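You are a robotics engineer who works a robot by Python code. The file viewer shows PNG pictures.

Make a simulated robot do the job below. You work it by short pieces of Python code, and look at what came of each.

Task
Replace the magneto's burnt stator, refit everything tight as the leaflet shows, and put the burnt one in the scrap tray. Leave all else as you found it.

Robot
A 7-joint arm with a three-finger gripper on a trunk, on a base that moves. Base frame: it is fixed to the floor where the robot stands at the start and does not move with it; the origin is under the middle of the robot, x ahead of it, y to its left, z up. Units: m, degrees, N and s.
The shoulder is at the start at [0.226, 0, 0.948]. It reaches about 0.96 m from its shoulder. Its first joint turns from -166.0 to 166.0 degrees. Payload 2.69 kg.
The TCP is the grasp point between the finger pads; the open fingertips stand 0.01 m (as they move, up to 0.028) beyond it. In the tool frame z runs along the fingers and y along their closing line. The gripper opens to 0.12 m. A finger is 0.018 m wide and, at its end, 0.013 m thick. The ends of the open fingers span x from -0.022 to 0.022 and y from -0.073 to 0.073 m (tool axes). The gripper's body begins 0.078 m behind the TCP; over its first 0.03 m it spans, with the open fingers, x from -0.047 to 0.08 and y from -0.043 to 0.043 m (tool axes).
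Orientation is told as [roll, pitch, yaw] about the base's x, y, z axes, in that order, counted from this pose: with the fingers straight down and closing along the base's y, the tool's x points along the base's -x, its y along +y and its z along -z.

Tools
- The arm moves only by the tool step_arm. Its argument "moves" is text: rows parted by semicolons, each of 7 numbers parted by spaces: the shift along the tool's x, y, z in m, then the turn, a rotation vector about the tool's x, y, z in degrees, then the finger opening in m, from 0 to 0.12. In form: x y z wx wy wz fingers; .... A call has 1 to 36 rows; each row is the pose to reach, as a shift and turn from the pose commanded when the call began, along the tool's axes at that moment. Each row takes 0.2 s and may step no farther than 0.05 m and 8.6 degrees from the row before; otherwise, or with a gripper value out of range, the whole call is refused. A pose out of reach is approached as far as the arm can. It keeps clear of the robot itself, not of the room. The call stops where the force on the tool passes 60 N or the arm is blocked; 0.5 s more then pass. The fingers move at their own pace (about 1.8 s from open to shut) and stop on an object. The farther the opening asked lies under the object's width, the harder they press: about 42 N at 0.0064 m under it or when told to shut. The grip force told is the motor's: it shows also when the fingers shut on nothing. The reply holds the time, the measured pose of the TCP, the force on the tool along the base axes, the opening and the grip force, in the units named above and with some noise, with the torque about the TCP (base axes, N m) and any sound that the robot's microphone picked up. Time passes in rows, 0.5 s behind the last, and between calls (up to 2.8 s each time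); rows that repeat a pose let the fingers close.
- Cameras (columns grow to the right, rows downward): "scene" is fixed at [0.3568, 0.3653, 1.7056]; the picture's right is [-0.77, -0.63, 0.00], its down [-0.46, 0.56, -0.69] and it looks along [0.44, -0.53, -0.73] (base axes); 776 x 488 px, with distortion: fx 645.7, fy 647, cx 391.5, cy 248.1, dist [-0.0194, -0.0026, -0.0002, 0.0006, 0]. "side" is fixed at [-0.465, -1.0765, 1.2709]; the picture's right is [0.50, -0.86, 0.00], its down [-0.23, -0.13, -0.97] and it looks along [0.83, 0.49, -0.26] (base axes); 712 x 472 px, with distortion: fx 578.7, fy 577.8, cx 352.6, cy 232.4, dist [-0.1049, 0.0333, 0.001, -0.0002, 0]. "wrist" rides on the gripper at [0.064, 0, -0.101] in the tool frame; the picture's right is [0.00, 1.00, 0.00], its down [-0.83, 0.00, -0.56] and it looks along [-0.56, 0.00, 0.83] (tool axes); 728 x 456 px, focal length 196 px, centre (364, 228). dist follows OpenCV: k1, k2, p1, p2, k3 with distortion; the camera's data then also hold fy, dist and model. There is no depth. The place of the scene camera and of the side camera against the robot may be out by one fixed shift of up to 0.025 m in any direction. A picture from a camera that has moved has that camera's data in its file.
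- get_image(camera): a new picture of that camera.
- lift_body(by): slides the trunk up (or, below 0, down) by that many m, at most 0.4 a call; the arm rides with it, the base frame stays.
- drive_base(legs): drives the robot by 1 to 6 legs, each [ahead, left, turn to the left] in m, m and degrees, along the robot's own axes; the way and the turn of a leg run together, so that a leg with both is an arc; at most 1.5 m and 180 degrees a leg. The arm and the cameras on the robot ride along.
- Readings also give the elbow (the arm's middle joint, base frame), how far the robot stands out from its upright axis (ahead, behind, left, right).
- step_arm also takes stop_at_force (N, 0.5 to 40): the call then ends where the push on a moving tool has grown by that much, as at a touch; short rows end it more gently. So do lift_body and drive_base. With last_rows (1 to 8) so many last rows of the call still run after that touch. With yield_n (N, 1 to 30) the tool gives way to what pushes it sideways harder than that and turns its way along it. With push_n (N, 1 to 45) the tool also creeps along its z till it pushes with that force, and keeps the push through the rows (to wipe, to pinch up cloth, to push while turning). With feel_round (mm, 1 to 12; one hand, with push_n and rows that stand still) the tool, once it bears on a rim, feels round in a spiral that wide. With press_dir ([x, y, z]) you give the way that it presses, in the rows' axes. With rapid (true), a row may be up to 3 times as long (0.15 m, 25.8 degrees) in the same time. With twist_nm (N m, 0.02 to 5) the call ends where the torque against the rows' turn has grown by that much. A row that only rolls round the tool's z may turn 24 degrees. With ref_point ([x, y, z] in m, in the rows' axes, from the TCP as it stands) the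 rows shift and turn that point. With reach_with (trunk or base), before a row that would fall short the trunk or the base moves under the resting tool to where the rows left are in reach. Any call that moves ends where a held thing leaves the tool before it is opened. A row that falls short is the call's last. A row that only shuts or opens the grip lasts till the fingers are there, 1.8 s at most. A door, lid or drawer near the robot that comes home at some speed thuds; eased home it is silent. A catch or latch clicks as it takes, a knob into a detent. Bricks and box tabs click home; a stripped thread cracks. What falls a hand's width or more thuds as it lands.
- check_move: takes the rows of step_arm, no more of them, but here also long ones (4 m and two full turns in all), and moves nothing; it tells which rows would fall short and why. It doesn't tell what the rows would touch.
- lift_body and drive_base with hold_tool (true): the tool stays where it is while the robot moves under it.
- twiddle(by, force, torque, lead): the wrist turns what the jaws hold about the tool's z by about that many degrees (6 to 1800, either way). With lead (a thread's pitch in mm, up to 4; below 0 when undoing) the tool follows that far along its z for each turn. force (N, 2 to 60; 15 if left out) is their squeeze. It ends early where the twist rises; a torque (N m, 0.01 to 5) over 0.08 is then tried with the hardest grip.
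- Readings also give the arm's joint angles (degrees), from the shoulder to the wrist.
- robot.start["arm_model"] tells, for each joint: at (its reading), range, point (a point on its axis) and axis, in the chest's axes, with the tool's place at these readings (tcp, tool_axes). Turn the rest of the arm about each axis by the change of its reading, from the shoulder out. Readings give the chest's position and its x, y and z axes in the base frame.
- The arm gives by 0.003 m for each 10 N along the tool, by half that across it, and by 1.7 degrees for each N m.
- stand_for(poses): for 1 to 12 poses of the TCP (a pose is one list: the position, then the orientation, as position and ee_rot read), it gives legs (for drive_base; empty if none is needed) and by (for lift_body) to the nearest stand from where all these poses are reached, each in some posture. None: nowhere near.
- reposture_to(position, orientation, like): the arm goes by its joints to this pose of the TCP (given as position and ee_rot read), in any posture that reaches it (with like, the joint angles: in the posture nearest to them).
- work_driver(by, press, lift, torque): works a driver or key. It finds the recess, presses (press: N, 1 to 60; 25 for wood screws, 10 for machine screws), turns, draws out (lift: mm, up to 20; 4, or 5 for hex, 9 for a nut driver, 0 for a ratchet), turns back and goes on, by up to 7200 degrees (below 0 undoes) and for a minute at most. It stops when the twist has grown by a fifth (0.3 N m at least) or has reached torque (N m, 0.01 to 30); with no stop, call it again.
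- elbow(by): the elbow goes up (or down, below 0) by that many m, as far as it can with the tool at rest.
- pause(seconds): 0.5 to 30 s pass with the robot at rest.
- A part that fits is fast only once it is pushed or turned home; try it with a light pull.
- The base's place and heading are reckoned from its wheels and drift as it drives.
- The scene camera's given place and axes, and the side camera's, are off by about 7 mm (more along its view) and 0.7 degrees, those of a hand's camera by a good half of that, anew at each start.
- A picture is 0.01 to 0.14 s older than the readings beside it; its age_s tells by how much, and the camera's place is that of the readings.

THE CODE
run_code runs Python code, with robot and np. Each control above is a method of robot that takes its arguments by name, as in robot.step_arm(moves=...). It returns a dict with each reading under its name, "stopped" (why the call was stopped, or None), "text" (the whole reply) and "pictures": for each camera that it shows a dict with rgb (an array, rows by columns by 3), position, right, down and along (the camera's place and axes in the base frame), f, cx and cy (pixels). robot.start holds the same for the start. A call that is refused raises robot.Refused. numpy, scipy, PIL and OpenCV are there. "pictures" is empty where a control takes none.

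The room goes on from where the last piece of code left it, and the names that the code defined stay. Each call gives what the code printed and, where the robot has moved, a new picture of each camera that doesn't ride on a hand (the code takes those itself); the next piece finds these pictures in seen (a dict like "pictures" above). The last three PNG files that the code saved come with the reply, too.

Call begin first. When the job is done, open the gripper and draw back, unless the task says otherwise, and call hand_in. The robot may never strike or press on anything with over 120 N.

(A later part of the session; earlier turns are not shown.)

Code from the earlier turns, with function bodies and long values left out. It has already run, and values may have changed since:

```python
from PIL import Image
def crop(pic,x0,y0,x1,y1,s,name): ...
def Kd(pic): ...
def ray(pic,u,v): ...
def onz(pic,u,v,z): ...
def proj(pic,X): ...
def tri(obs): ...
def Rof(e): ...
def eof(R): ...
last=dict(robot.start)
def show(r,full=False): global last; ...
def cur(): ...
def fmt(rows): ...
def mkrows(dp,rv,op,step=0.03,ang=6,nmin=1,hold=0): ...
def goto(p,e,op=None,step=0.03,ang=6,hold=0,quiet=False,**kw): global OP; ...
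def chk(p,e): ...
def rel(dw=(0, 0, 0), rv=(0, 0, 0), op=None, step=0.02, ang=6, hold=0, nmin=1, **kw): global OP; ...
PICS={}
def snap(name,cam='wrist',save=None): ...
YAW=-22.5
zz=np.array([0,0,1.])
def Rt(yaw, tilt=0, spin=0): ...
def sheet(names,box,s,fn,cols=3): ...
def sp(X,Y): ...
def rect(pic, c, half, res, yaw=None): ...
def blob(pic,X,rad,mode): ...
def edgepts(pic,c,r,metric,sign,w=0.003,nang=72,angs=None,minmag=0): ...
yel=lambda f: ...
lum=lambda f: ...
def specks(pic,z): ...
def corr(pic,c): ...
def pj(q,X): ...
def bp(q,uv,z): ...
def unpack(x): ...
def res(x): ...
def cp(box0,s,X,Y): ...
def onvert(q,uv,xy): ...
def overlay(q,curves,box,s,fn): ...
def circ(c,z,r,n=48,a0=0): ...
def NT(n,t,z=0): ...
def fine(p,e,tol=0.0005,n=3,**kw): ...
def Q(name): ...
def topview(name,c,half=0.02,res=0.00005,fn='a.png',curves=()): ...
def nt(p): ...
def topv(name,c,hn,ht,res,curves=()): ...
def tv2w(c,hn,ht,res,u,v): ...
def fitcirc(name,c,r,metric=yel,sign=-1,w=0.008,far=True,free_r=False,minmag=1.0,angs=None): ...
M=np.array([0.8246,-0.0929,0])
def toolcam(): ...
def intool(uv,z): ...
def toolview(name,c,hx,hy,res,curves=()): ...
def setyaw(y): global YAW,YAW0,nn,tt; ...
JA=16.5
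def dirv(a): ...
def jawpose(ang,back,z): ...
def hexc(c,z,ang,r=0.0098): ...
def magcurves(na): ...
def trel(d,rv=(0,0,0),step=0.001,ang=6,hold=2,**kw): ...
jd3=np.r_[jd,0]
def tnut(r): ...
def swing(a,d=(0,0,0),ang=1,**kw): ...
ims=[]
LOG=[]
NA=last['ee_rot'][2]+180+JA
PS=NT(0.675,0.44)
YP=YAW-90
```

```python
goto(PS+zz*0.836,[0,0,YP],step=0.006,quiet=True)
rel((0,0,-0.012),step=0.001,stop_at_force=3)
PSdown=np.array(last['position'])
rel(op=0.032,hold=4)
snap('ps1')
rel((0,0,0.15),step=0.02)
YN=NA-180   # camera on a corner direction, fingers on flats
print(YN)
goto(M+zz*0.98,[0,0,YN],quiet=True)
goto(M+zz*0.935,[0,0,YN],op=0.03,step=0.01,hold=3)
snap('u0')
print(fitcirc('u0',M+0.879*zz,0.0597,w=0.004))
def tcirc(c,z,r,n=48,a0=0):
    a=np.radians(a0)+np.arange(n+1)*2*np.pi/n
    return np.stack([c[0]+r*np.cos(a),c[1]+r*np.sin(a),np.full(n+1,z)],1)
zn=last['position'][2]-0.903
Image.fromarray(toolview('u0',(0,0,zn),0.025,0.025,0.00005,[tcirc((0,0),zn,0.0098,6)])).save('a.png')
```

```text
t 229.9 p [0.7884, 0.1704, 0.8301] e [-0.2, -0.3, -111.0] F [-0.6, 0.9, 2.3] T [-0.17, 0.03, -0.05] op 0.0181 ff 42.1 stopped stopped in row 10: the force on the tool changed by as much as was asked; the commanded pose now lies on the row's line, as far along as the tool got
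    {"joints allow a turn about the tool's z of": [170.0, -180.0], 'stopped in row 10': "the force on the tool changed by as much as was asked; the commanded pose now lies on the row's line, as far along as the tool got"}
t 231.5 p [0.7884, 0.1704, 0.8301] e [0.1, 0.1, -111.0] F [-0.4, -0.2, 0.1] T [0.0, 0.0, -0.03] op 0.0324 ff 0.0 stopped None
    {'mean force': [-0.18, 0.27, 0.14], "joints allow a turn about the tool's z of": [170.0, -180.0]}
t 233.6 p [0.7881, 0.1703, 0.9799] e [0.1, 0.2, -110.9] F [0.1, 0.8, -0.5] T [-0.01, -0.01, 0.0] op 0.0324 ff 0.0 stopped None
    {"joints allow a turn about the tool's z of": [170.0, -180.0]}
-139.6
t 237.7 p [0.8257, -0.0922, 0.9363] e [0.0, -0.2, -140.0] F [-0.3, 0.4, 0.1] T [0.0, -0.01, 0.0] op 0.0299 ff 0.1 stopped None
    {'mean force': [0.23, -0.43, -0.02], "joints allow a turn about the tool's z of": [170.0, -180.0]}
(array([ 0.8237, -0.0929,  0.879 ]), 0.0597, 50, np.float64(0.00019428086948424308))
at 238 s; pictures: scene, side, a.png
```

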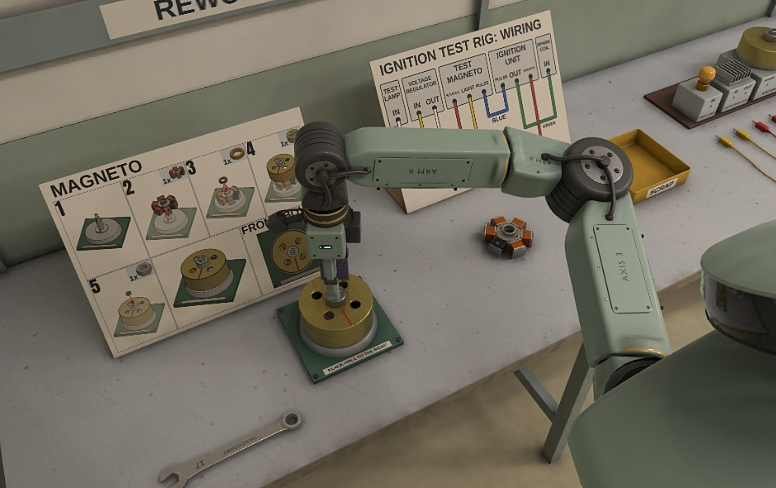

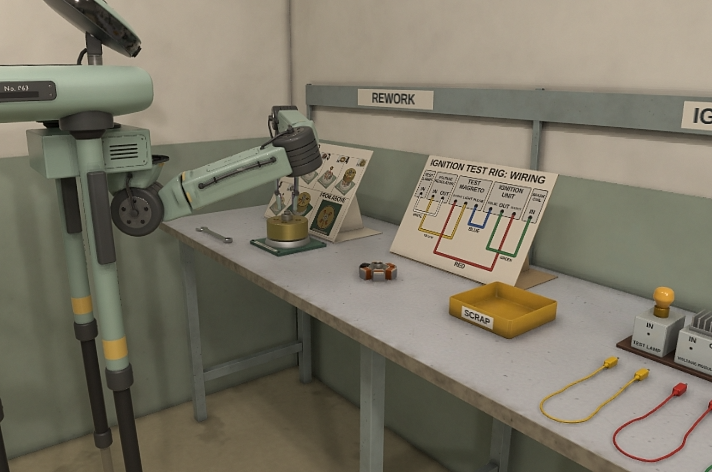

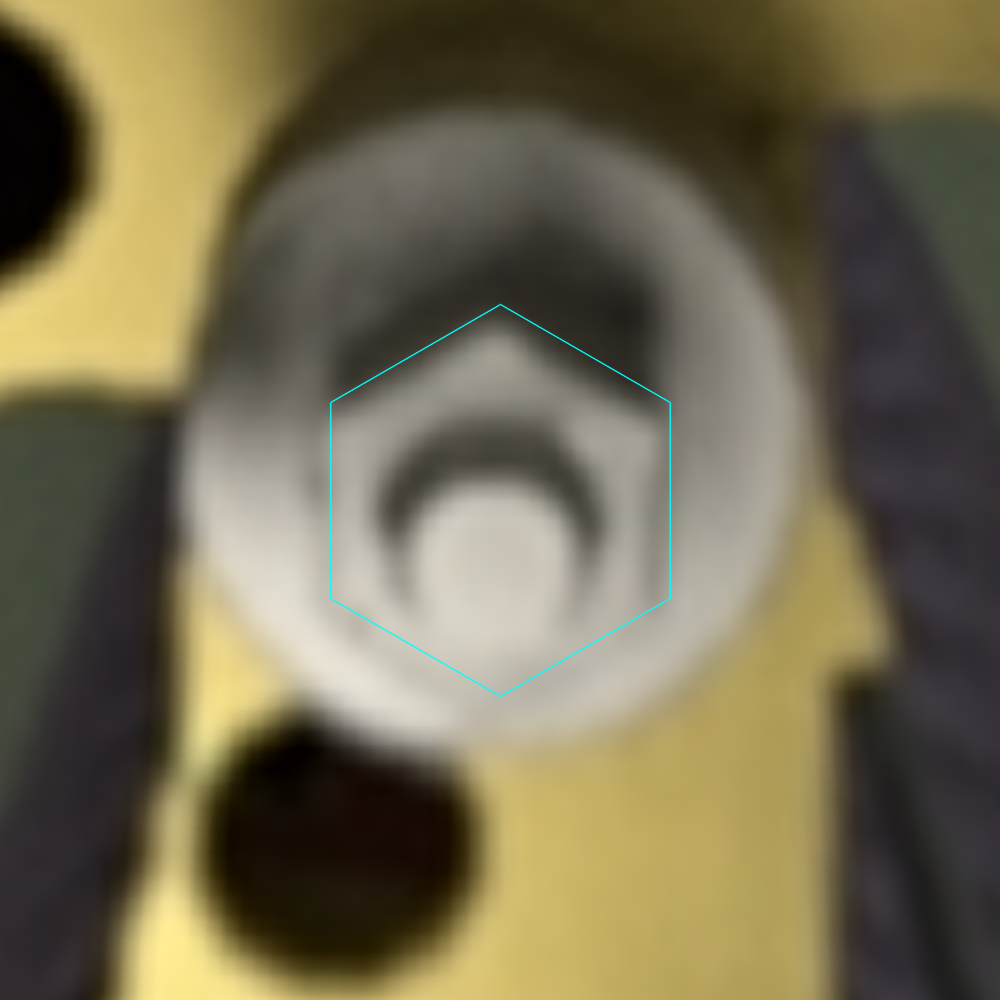

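```python
trel((-0.0008,-0.0004,last['position'][2]-0.9225),step=0.003,hold=3,stop_at_force=4)
snap('u1')
r=show(robot.twiddle(by=-720,force=15,lead=-1.5),True)
OP=last['opening']
snap('u2')
sheet(['u1','u2'],(326,175,406,245),10,'a.png',2)
```

```text
p [0.8253, -0.093, 0.9223] e [0.0, -0.2, -140.0] Ftool [ 0.4 -0.1 -0.5] Ttool [ 0.02 -0.02 -0.01] op 0.0299  {}
time: 295.8
position: [0.8241, -0.0934, 0.9249]
ee_rot: [0.3, -0.8, -139.8]
force: [-0.4, 0.1, 0.0]
mean force: [-0.13, 0.06, 0.02]
torque: [0.03, -0.01, 0.0]
opening: 0.0265
finger_force: 0.1
joint angles: [32.1, 113.6, -87.1, 98.5, -66.4, 90.1, 5.3]
elbow: [0.5508, -0.3239, 1.1499]
trunk travel left (down, up): [-0.582, 0.031]
robot x, y, heading: [0.1167, 0.0021, -21.2]
stands out: [0.746, 0.306, 0.306, 0.306]
chest position: [0.2334, -0.0438, 1.0057]
chest axes: [[0.9313, -0.3641, 0.0], [0.3641, 0.9313, 0.0], [0.0, 0.0, 1.0]]
fingers rolled: -720.0
strokes: 6
at 296 s; pictures: scene, side, a.png
```

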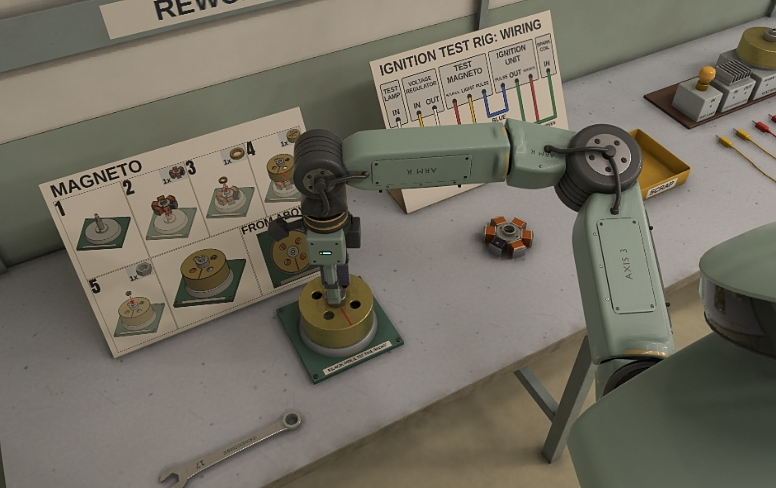

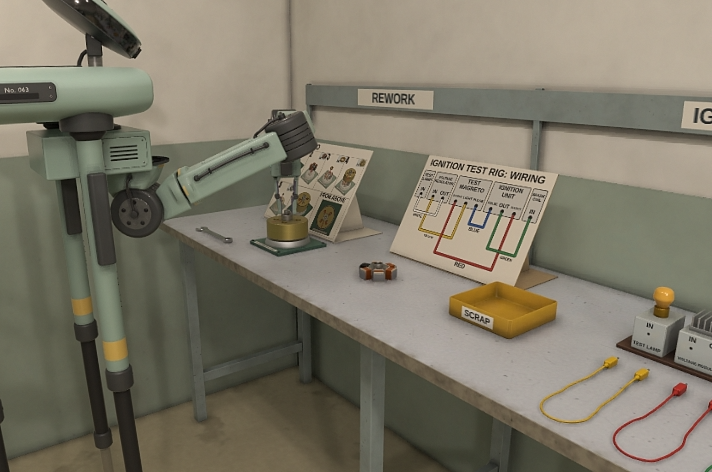

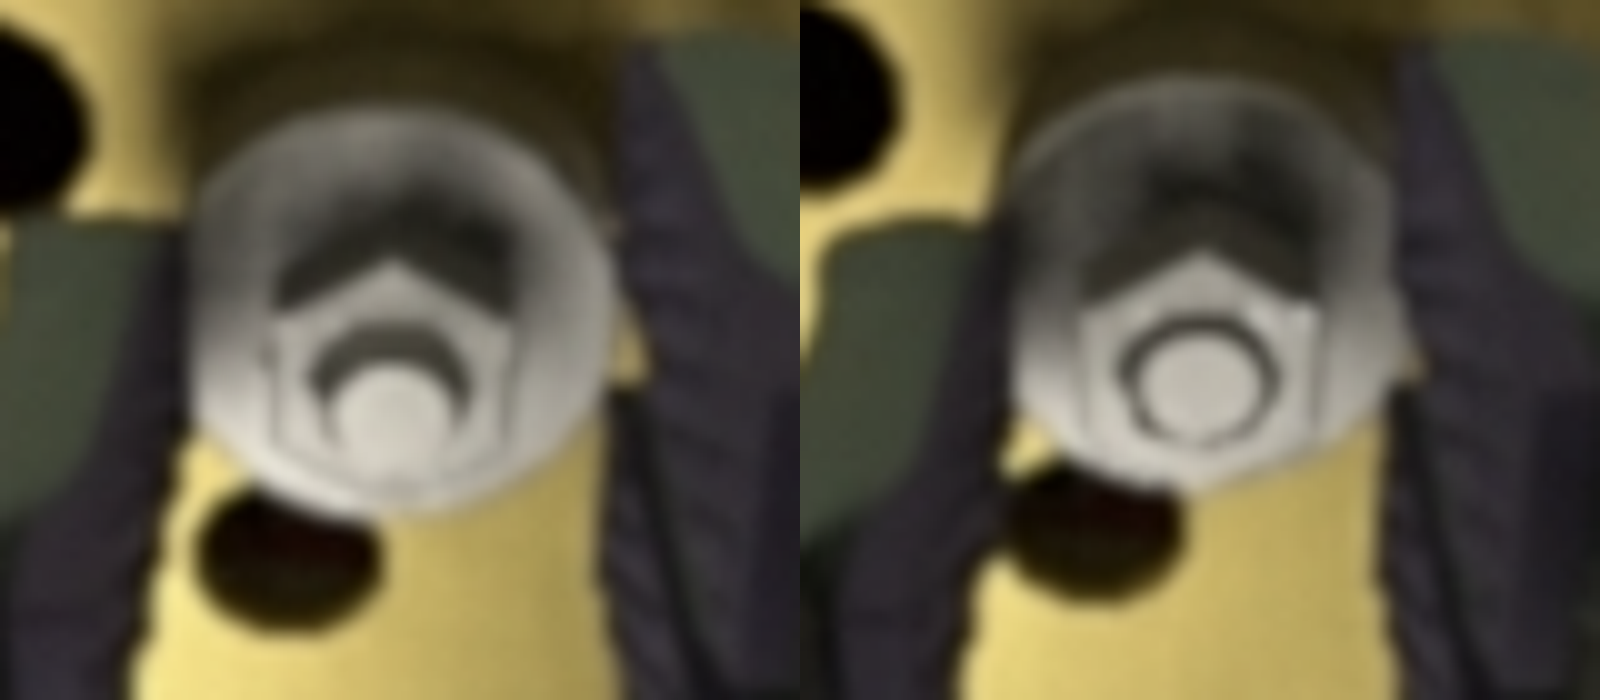

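```python
r=show(robot.twiddle(by=-1440,force=15,lead=-1.5),True)
OP=last['opening']
snap('u3')
sheet(['u2','u3'],(326,175,406,245),10,'a.png',2)
```

```text
time: 315.9
position: [0.8246, -0.0929, 0.9317]
ee_rot: [-0.5, 0.7, 20.5]
force: [-0.3, -0.6, -0.3]
torque: [-0.03, 0.0, 0.02]
opening: 0.0175
finger_force: 41.8
joint angles: [30.5, 103.2, -77.7, 98.0, -75.1, 100.8, -151.7]
elbow: [0.5682, -0.3313, 1.0963]
trunk travel left (down, up): [-0.582, 0.031]
robot x, y, heading: [0.1167, 0.0021, -21.2]
stands out: [0.742, 0.306, 0.306, 0.306]
chest position: [0.2334, -0.0438, 1.0057]
chest axes: [[0.9313, -0.3641, 0.0], [0.3641, 0.9313, 0.0], [0.0, 0.0, 1.0]]
fingers rolled: -340.0
strokes: 3
stopped: it has come off its thread and is still held
at 316 s; pictures: scene, side, a.png
```

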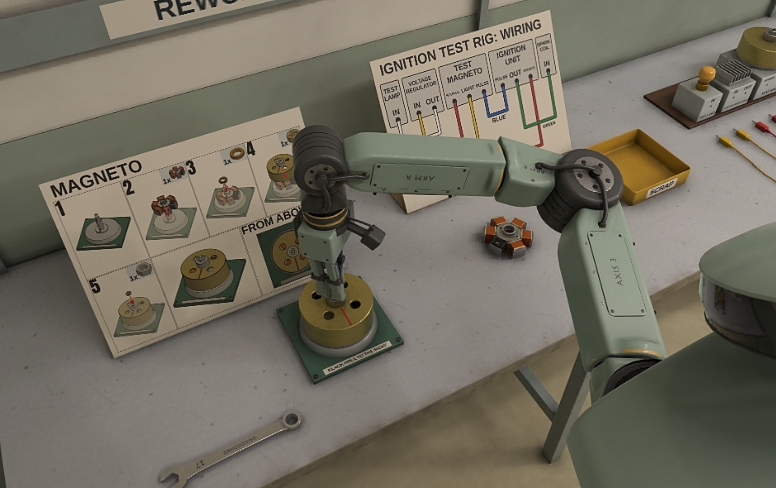

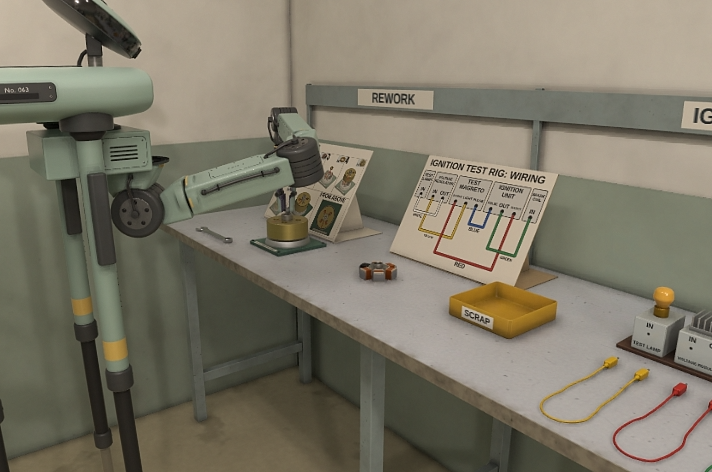

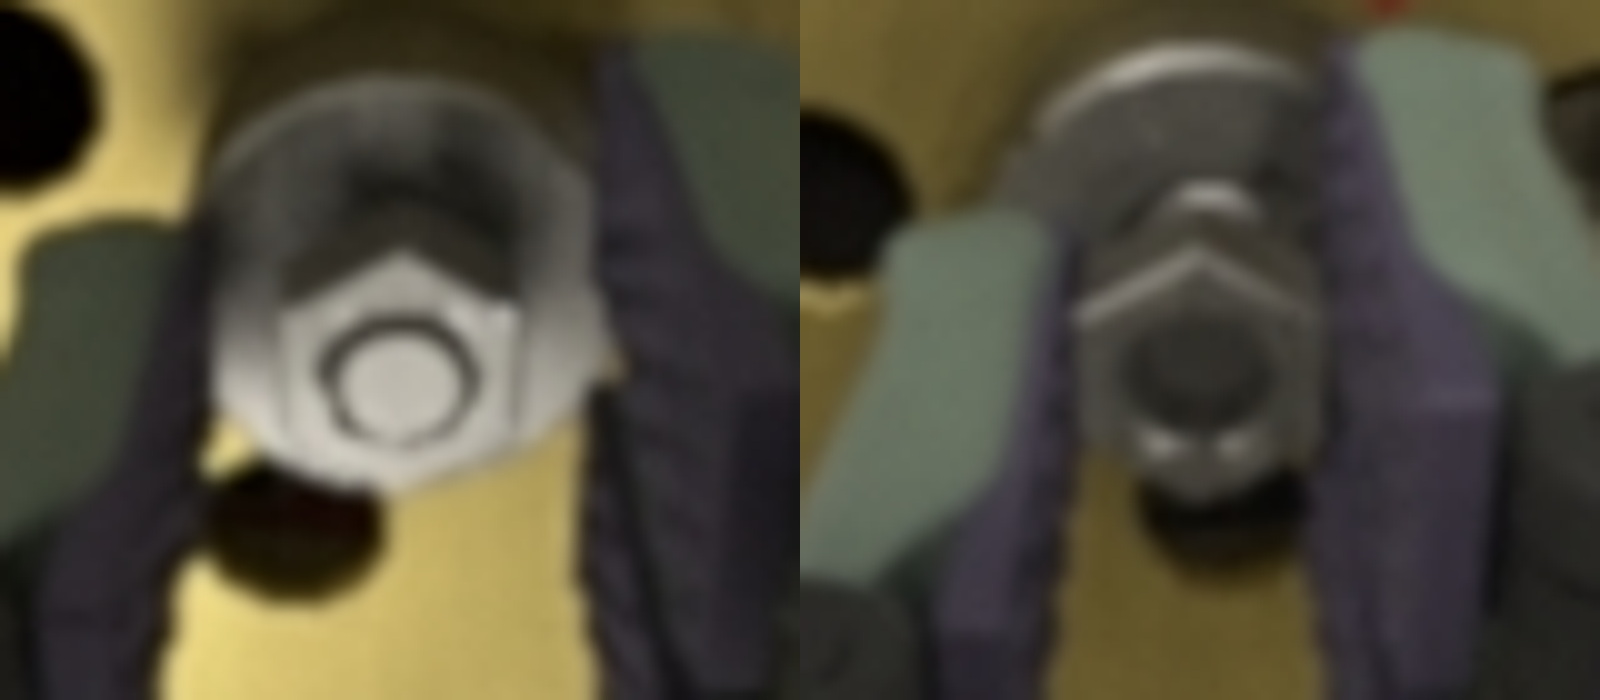

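```python
OP=0.0
NUTOFF=(np.array(last['position']),np.array(last['ee_rot']))
trel((0,0,-0.02),step=0.002,stop_at_force=6)
snap('u4')
rel((0,0,0.03))
PN=NT(0.745,0.045)
goto(PN+zz*0.98,[0,0,YAW],quiet=True)
goto(PN+zz*0.84,[0,0,YAW],step=0.02,hold=2)
snap('u5')
rel((0,0,-0.016),step=0.001,stop_at_force=2.5)
snap('u6')
sheet(['u4','u5','u6'],(326,165,406,245),7,'a.png',3)
```

```text
p [0.8239, -0.0913, 0.9503] e [-0.6, 0.6, 20.7] Ftool [ 0.1  0.2 -0. ] Ttool [0.03 0.   0.  ] op 0.0175  {}
t 319.2 p [0.8241, -0.0933, 0.9818] e [-0.5, 0.6, 20.5] F [-0.2, 0.0, -1.1] T [0.02, 0.01, -0.01] op 0.0175 ff 42.2 stopped None
    {"joints allow a turn about the tool's z of": [330.0, -20.0]}
t 322.9 p [0.7128, -0.2235, 0.8391] e [-0.2, -0.1, -21.2] F [-0.8, -0.7, -0.1] T [-0.02, 0.03, -0.03] op 0.0175 ff 41.7 stopped None
    {'mean force': [0.39, -0.31, -0.84], "joints allow a turn about the tool's z of": [300.0, -50.0]}
t 326.6 p [0.7131, -0.224, 0.8284] e [-0.2, -0.1, -21.2] F [0.4, 0.4, 0.6] T [0.0, 0.0, -0.02] op 0.0175 ff 41.6 stopped stopped in row 16: the force on the tool changed by as much as was asked; the commanded pose now lies on the row's line, as far along as the tool got
    {"joints allow a turn about the tool's z of": [300.0, -50.0], 'stopped in row 16': "the force on the tool changed by as much as was asked; the commanded pose now lies on the row's line, as far along as the tool got"}
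at 327 s; pictures: scene, side, a.png
```

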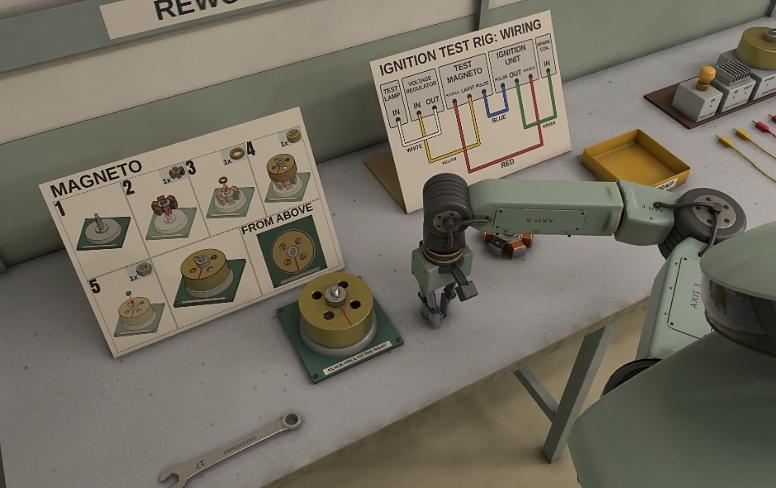

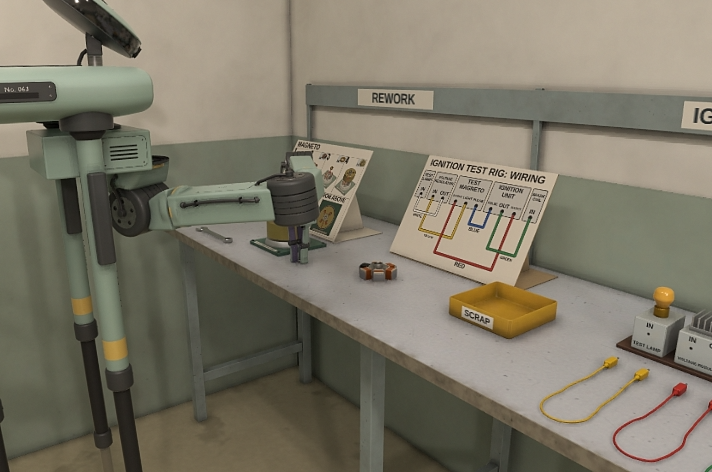

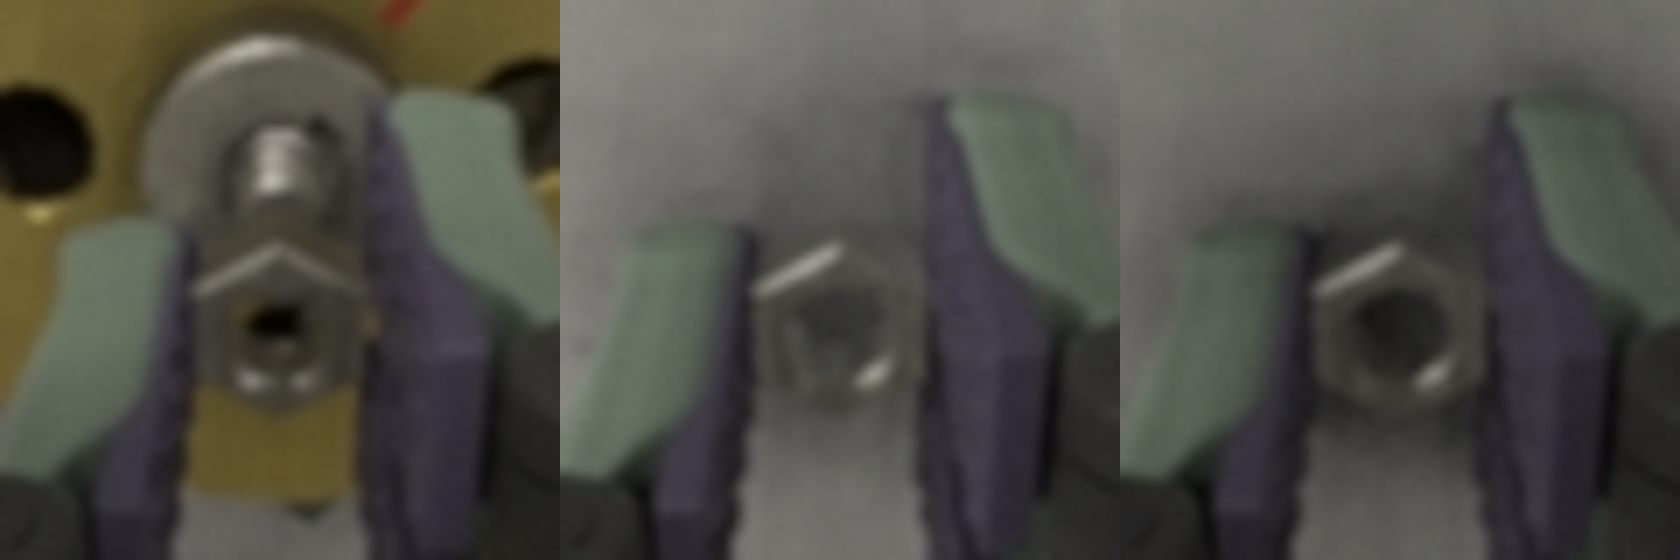

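```python
PNdown=np.array(last['position'])
rel(op=0.03,hold=4)
rel((0,0,0.03),step=0.01,hold=1)
snap('u7')
goto(PN+zz*0.97,[0,0,YAW],quiet=True)
goto(M+zz*0.97,[0,0,YAW],op=0.05,quiet=True)
goto(M+zz*0.94,[0,0,YAW],step=0.01,hold=3)
snap('v0')
print(fitcirc('v0',M+0.879*zz,0.0597,w=0.004))
sheet(['u7','v0'],(316,145,416,245),8,'a.png',2)
zn=last['position'][2]-0.895
Image.fromarray(toolview('v0',(0,0,zn),0.025,0.025,0.00005,[tcirc((0,0),zn,0.017)])).save('b.png')
```

```text
t 328.0 p [0.7121, -0.2239, 0.8282] e [-0.2, -0.1, -21.2] F [0.2, -1.3, 1.8] T [0.01, 0.01, 0.03] op 0.0299 ff 0.1 stopped None
    {'mean force': [-0.16, -0.54, 1.47], "joints allow a turn about the tool's z of": [300.0, -50.0]}
t 329.0 p [0.7125, -0.2231, 0.8579] e [-0.2, -0.1, -21.2] F [0.5, -0.7, 0.6] T [0.05, 0.0, -0.04] op 0.0299 ff 0.0 stopped None
    {"joints allow a turn about the tool's z of": [300.0, -50.0]}
t 333.3 p [0.8243, -0.0933, 0.94] e [0.0, 0.1, -21.2] F [-0.3, 0.2, -0.1] T [-0.03, -0.03, 0.02] op 0.0502 ff 0.1 stopped None
    {'mean force': [0.03, -0.17, 0.09], "joints allow a turn about the tool's z of": [290.0, -60.0]}
(array([ 0.8228, -0.0922,  0.879 ]), 0.0597, 51, np.float64(0.0003001198828343418))
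at 333 s; pictures: scene, side, a.png, b.png
```

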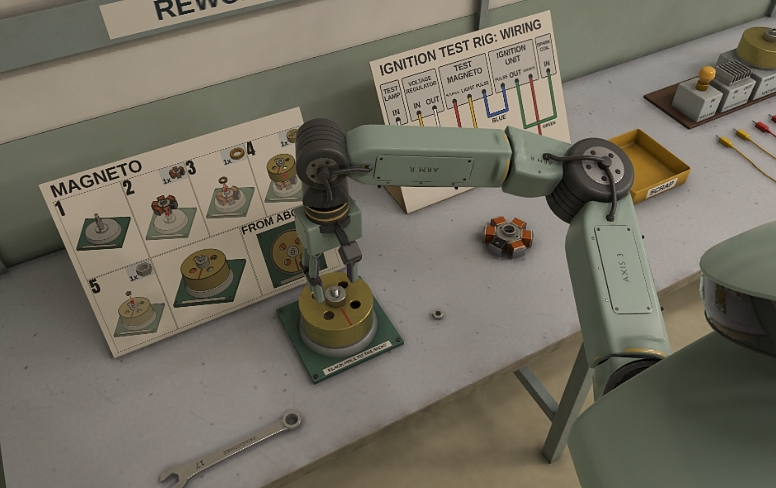

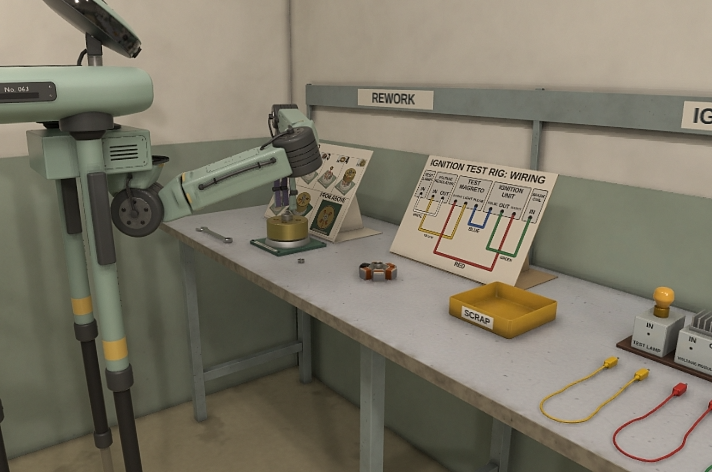

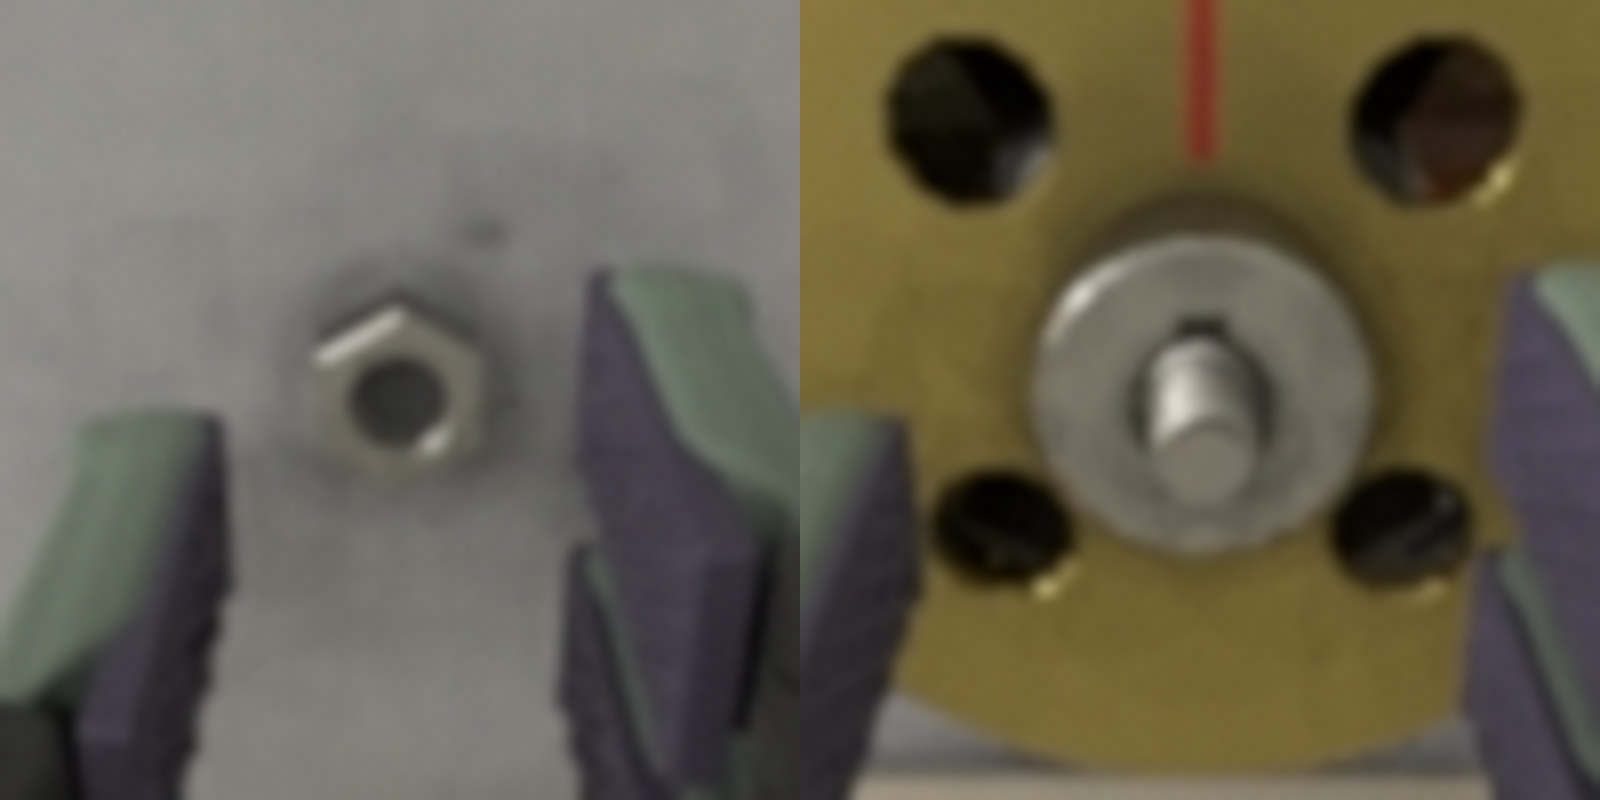

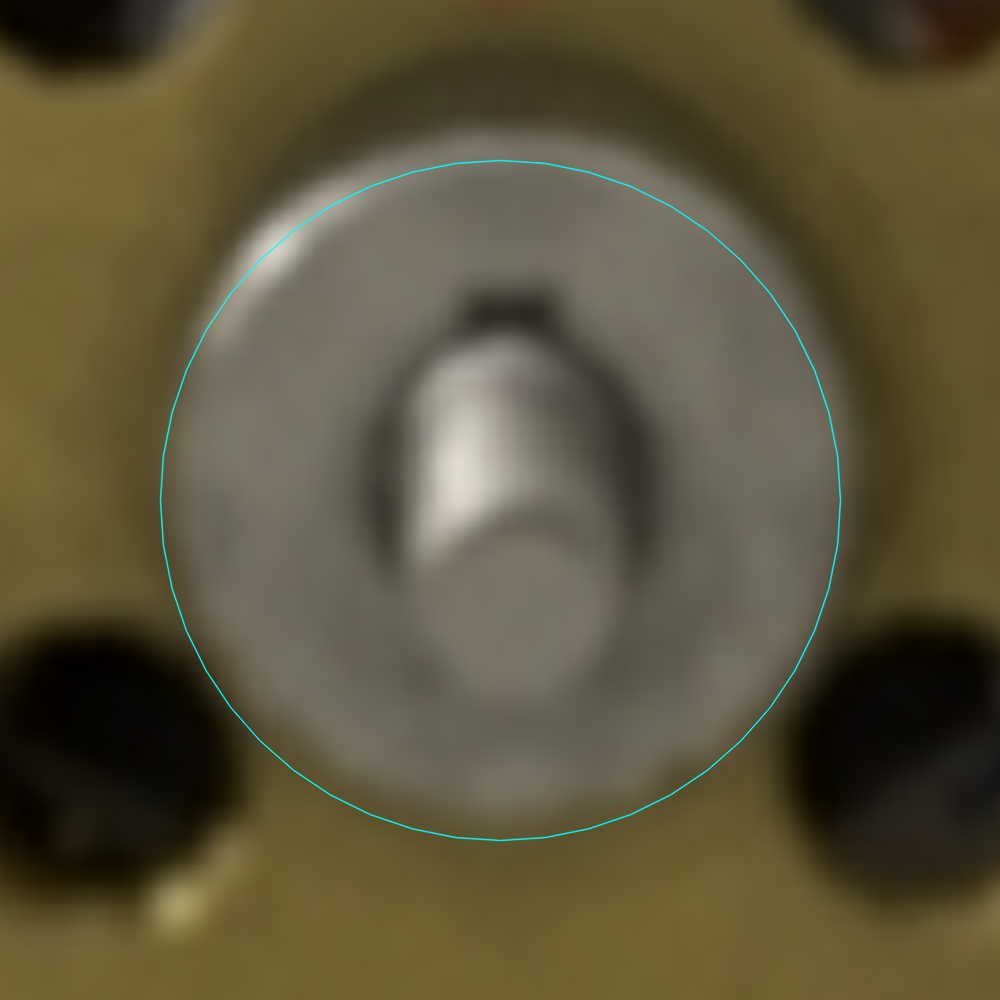

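```python
trel((0.0012,0.0006,0.028),step=0.004,hold=2,stop_at_force=4)
trel((0,0,0.012),step=0.001,hold=0,stop_at_force=3)
trel((0,0,-0.0015),hold=2)
snap('v1')
rel(op=0.032,hold=4)
trel((0,0,0),hold=3)
rel(op=0.0,hold=3)
trel((0,0,0),hold=3)
snap('v2')
zn=last['position'][2]-0.895
Image.fromarray(np.hstack([toolview(n,(0,0,zn),0.022,0.022,0.00005,[tcirc((0,0),zn,0.017)]) for n in ('v1','v2')])).save('b.png')
```

```text
p [0.825, -0.0928, 0.9115] e [0.0, 0.1, -21.2] Ftool [-0.1 -0.5 -0.5] Ttool [-0.02  0.02 -0.02] op 0.0502  {}
p [0.8243, -0.0919, 0.9055] e [0.0, 0.1, -21.2] Ftool [-0.5 -0.1 -1.1] Ttool [-0.01  0.04  0.01] op 0.0502 STOP {}
p [0.8254, -0.0925, 0.9063] e [0.0, 0.1, -21.2] Ftool [-0.3  0.1  0.1] Ttool [-0.03  0.01  0.02] op 0.0502  {}
t 340.4 p [0.8251, -0.0936, 0.9077] e [-0.1, 0.1, -21.2] F [-0.2, -0.4, 0.2] T [0.02, 0.03, 0.0] op 0.0337 ff 8.2 stopped None
    {'mean force': [-0.11, -0.56, -0.03], "joints allow a turn about the tool's z of": [290.0, -60.0]}
p [0.8251, -0.0936, 0.9077] e [-0.1, 0.1, -21.2] Ftool [-0.  -0.2  0. ] Ttool [0.03 0.01 0.  ] op 0.0337  {}
t 342.7 p [0.8251, -0.0937, 0.9077] e [0.1, -0.1, -21.3] F [-0.5, -0.6, -1.4] T [0.04, -0.01, -0.03] op 0.0332 ff 40.7 stopped None
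    {'mean force': [-0.06, -0.09, -0.12], "joints allow a turn about the tool's z of": [290.0, -60.0]}
p [0.8251, -0.0937, 0.9077] e [0.1, -0.1, -21.3] Ftool [-0.  -0.3  0. ] Ttool [-0.   -0.01  0.08] op 0.0332  {}
at 344 s; pictures: scene, side, b.png
```

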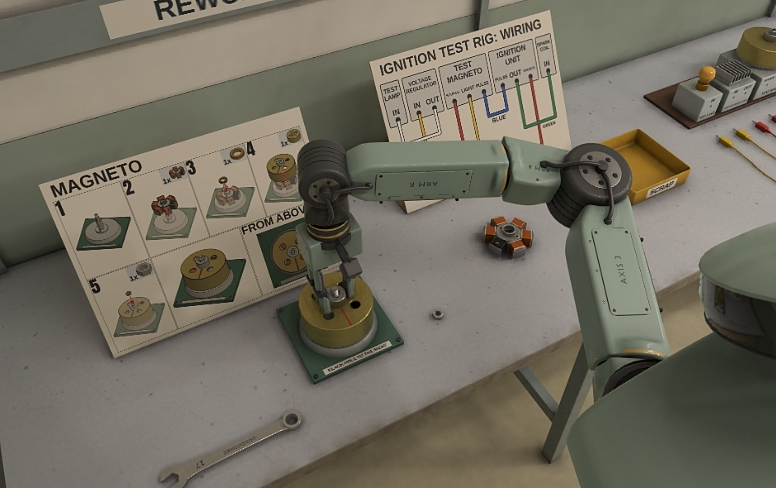

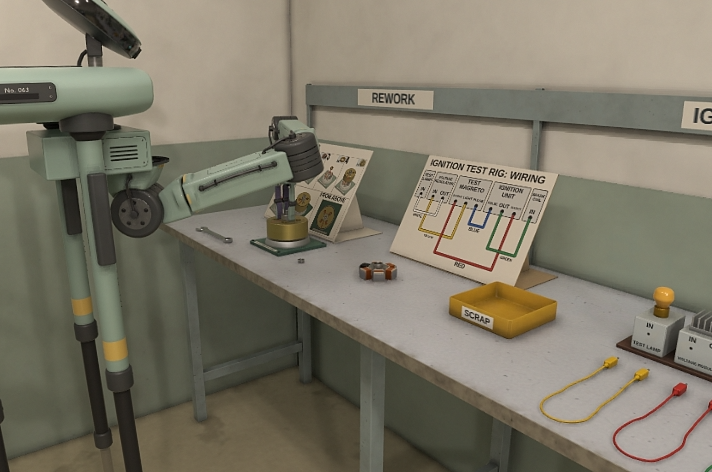

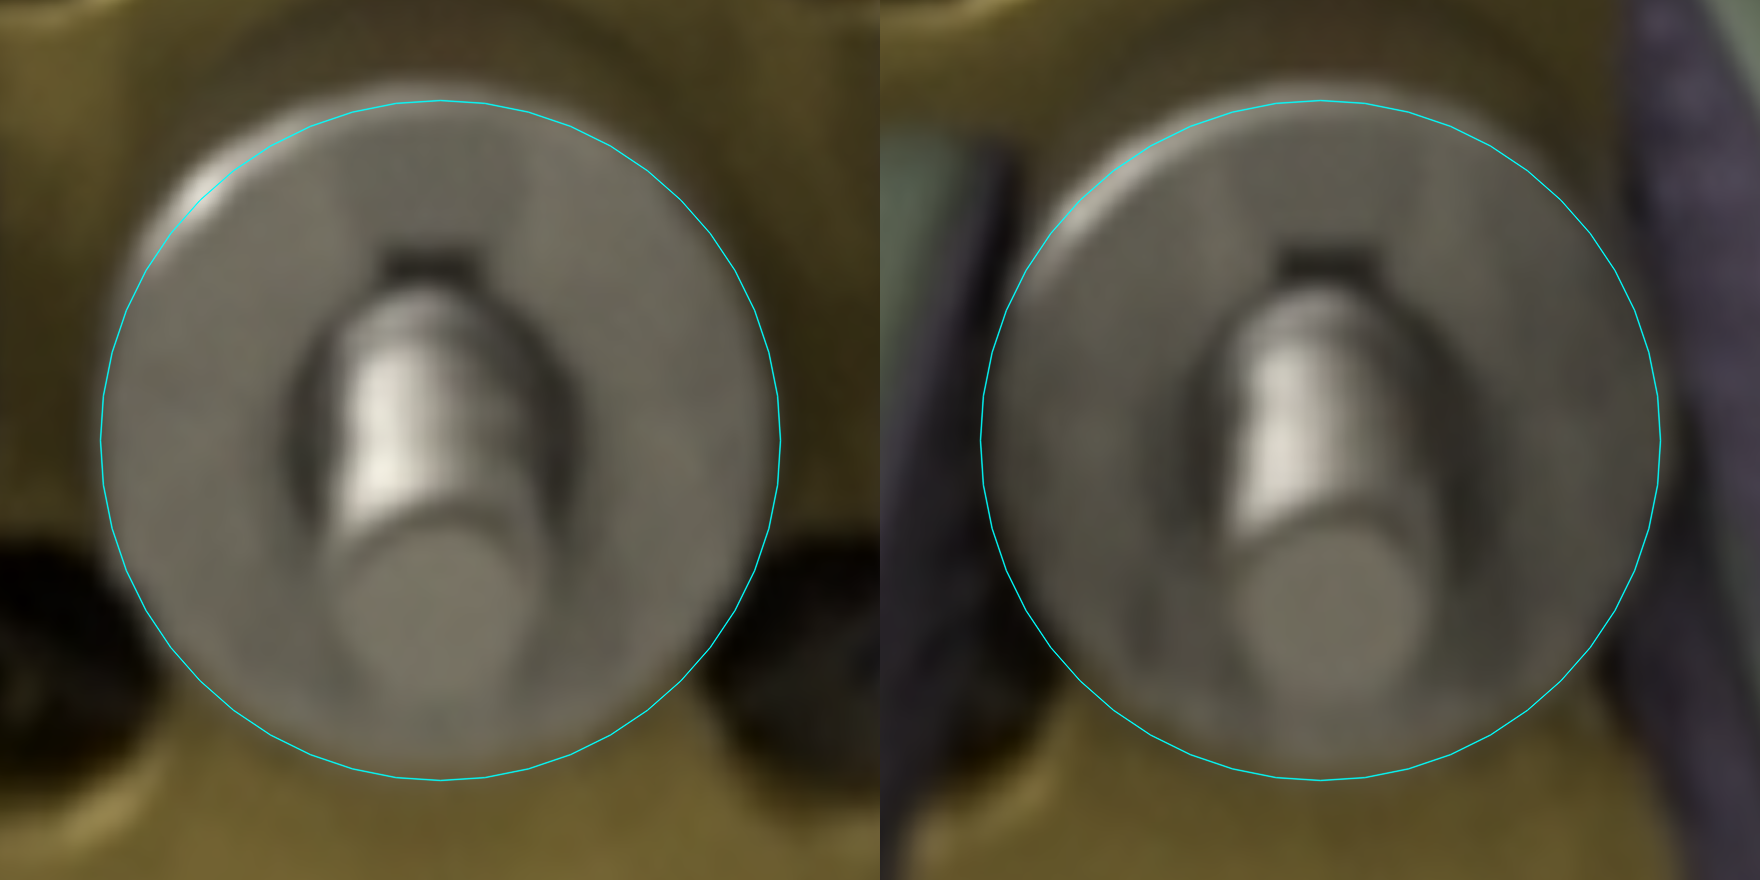

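```python
ROTHOME=(np.array(last['position']),np.array(last['ee_rot']))
ims=[];RL=[]
for i,d in enumerate([0.003,0.003,0.004,0.005,0.005,0.005,0.005,0.01,0.01,0.01]):
    r=trel((0,0,-d),step=0.001,hold=3,stop_at_force=25)
    snap('rl%d'%i); ims.append('rl%d'%i); RL.append((r['position'],r['ee_rot']))
    if r['stopped']: break
sheet(ims,(326,185,406,265),4,'a.png',5)
```

```text
p [0.8251, -0.0937, 0.9077] e [-0.1, 0.1, -21.2] Ftool [ 0.6 -0.6  8.4] Ttool [0.04 0.   0.01] op 0.0332  {}
p [0.8251, -0.0939, 0.9089] e [-0.1, 0.1, -21.2] Ftool [ 1.8 -0.6 11.2] Ttool [ 0.02 -0.01  0.  ] op 0.0332  {}
p [0.8255, -0.0923, 0.9134] e [-0.1, 0.1, -21.2] Ftool [ 2.1 -1.  11.3] Ttool [ 0.03  0.05 -0.04] op 0.0332  {}
p [0.8251, -0.0932, 0.9185] e [-0.1, 0.1, -21.2] Ftool [ 1.8 -1.2 11.6] Ttool [ 0.01  0.07 -0.02] op 0.0332  {}
p [0.8245, -0.0939, 0.9221] e [-0.1, 0.1, -21.2] Ftool [ 1.7 -1.4 11.4] Ttool [-0.01  0.06 -0.03] op 0.0332  {}
p [0.8244, -0.0915, 0.9313] e [-0.1, 0.0, -21.2] Ftool [-0.2  0.4 10.8] Ttool [-0.01 -0.01 -0.03] op 0.0332  {}
p [0.8242, -0.0934, 0.9375] e [-0.1, 0.0, -21.2] Ftool [-0.   0.  10.9] Ttool [-0.02 -0.02  0.  ] op 0.0332  {}
p [0.825, -0.0928, 0.9469] e [-0.1, 0.0, -21.2] Ftool [-0.5 -0.3 10.7] Ttool [ 0.04 -0.03  0.  ] op 0.0332  {}
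p [0.8248, -0.0934, 0.957] e [-0.1, 0.0, -21.2] Ftool [-0.2  0.1 10.6] Ttool [ 0.02  0.   -0.02] op 0.0332  {}
p [0.8242, -0.0924, 0.9678] e [-0.1, 0.0, -21.2] Ftool [ 0.2 -0.5 10.6] Ttool [-0.01 -0.02  0.04] op 0.0332  {}
at 364 s; pictures: scene, side, a.png
```

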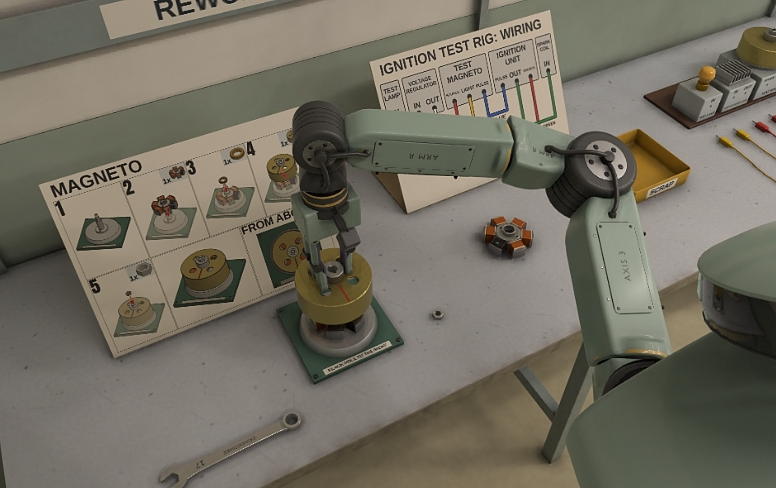

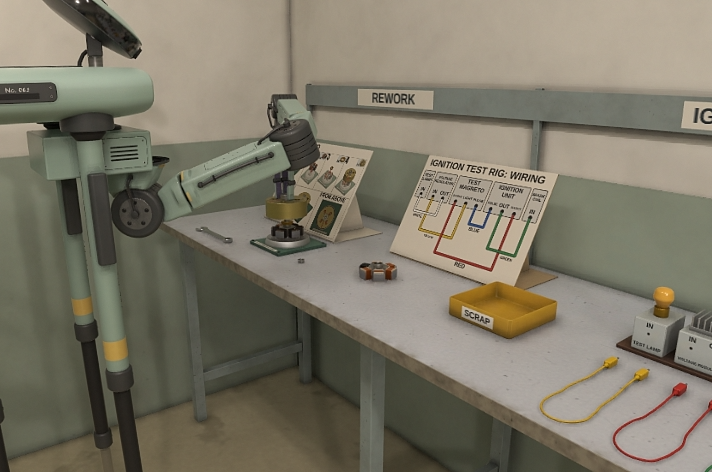

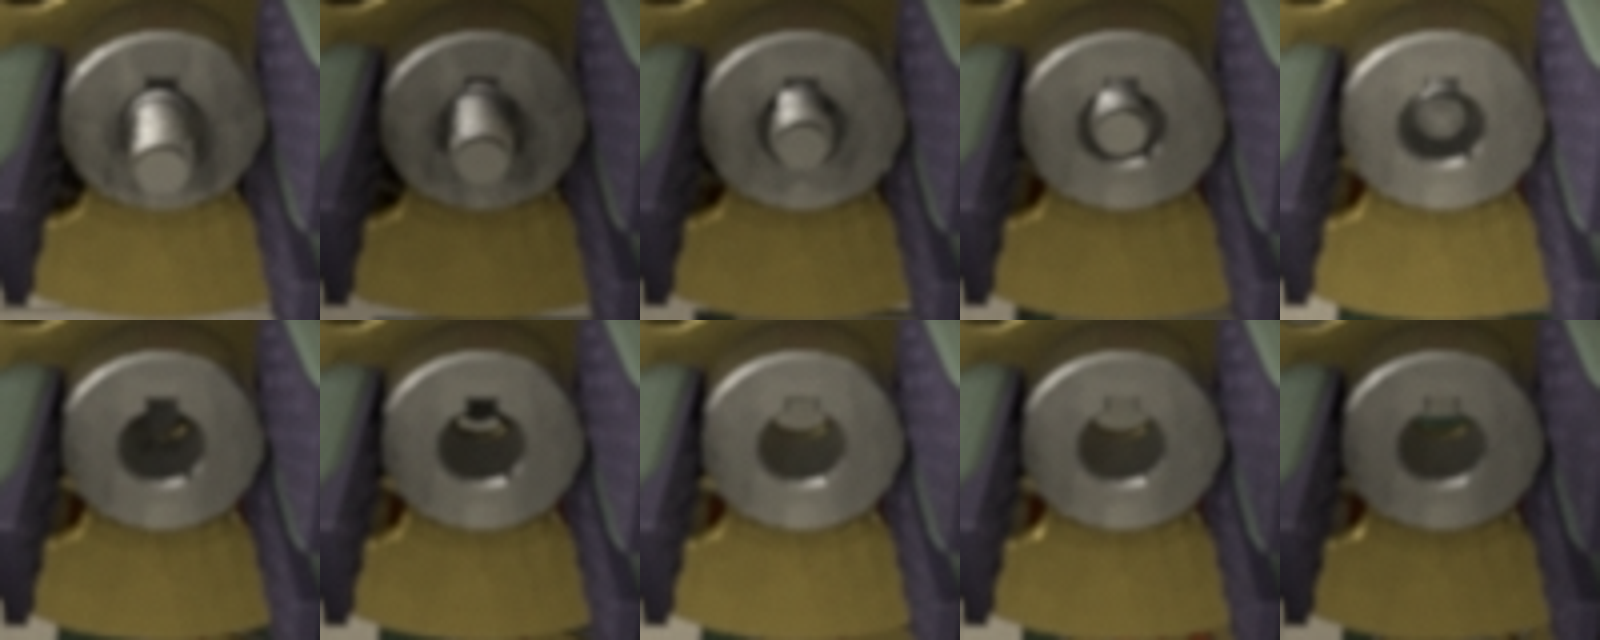

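```python
r=trel((0,0,-0.04),step=0.004,hold=3); snap('rl10')
d=snap('sd2','side'); crop(d,240,160,340,270,8,'a.png')
PR=NT(0.805,0.40)
goto(PR+zz*1.005,[0,0,YAW],step=0.015,hold=2)
goto(PR+zz*0.90,[0,0,YAW],step=0.01,hold=2,stop_at_force=6)
r=trel((0,0,0.03),step=0.001,hold=0,stop_at_force=5)
trel((0,0,0),hold=3)
```

```text
p [0.8236, -0.0923, 1.0081] e [-0.1, 0.0, -21.2] Ftool [-0.2  0.1 11. ] Ttool [ 0.05 -0.01  0.01] op 0.0332  {}
t 370.1 p [0.8946, 0.0859, 1.0045] e [0.3, -0.1, -20.7] F [-0.7, -0.2, -11.2] T [0.01, -0.03, -0.03] op 0.0332 ff 41.1 stopped None
    {'mean force': [0.43, 0.12, -10.76], "joints allow a turn about the tool's z of": [280.0, -60.0]}
t 374.8 p [0.8949, 0.0873, 0.9] e [0.0, 0.1, -21.2] F [0.5, 0.1, -10.8] T [0.02, 0.0, 0.01] op 0.0332 ff 40.2 stopped None
    {'mean force': [-0.06, 0.14, -11.27], "joints allow a turn about the tool's z of": [280.0, -60.0]}
p [0.895, 0.0867, 0.8779] e [0.0, -0.1, -21.0] Ftool [-0.2 -0.7 11.1] Ttool [-0.04 -0.02 -0.01] op 0.0332 STOP {}
p [0.8951, 0.0867, 0.8773] e [0.0, -0.1, -21.0] Ftool [ 0.2 -0.1 10.3] Ttool [-0.03 -0.01 -0.02] op 0.0332  {}
at 381 s; pictures: scene, side, a.png
```

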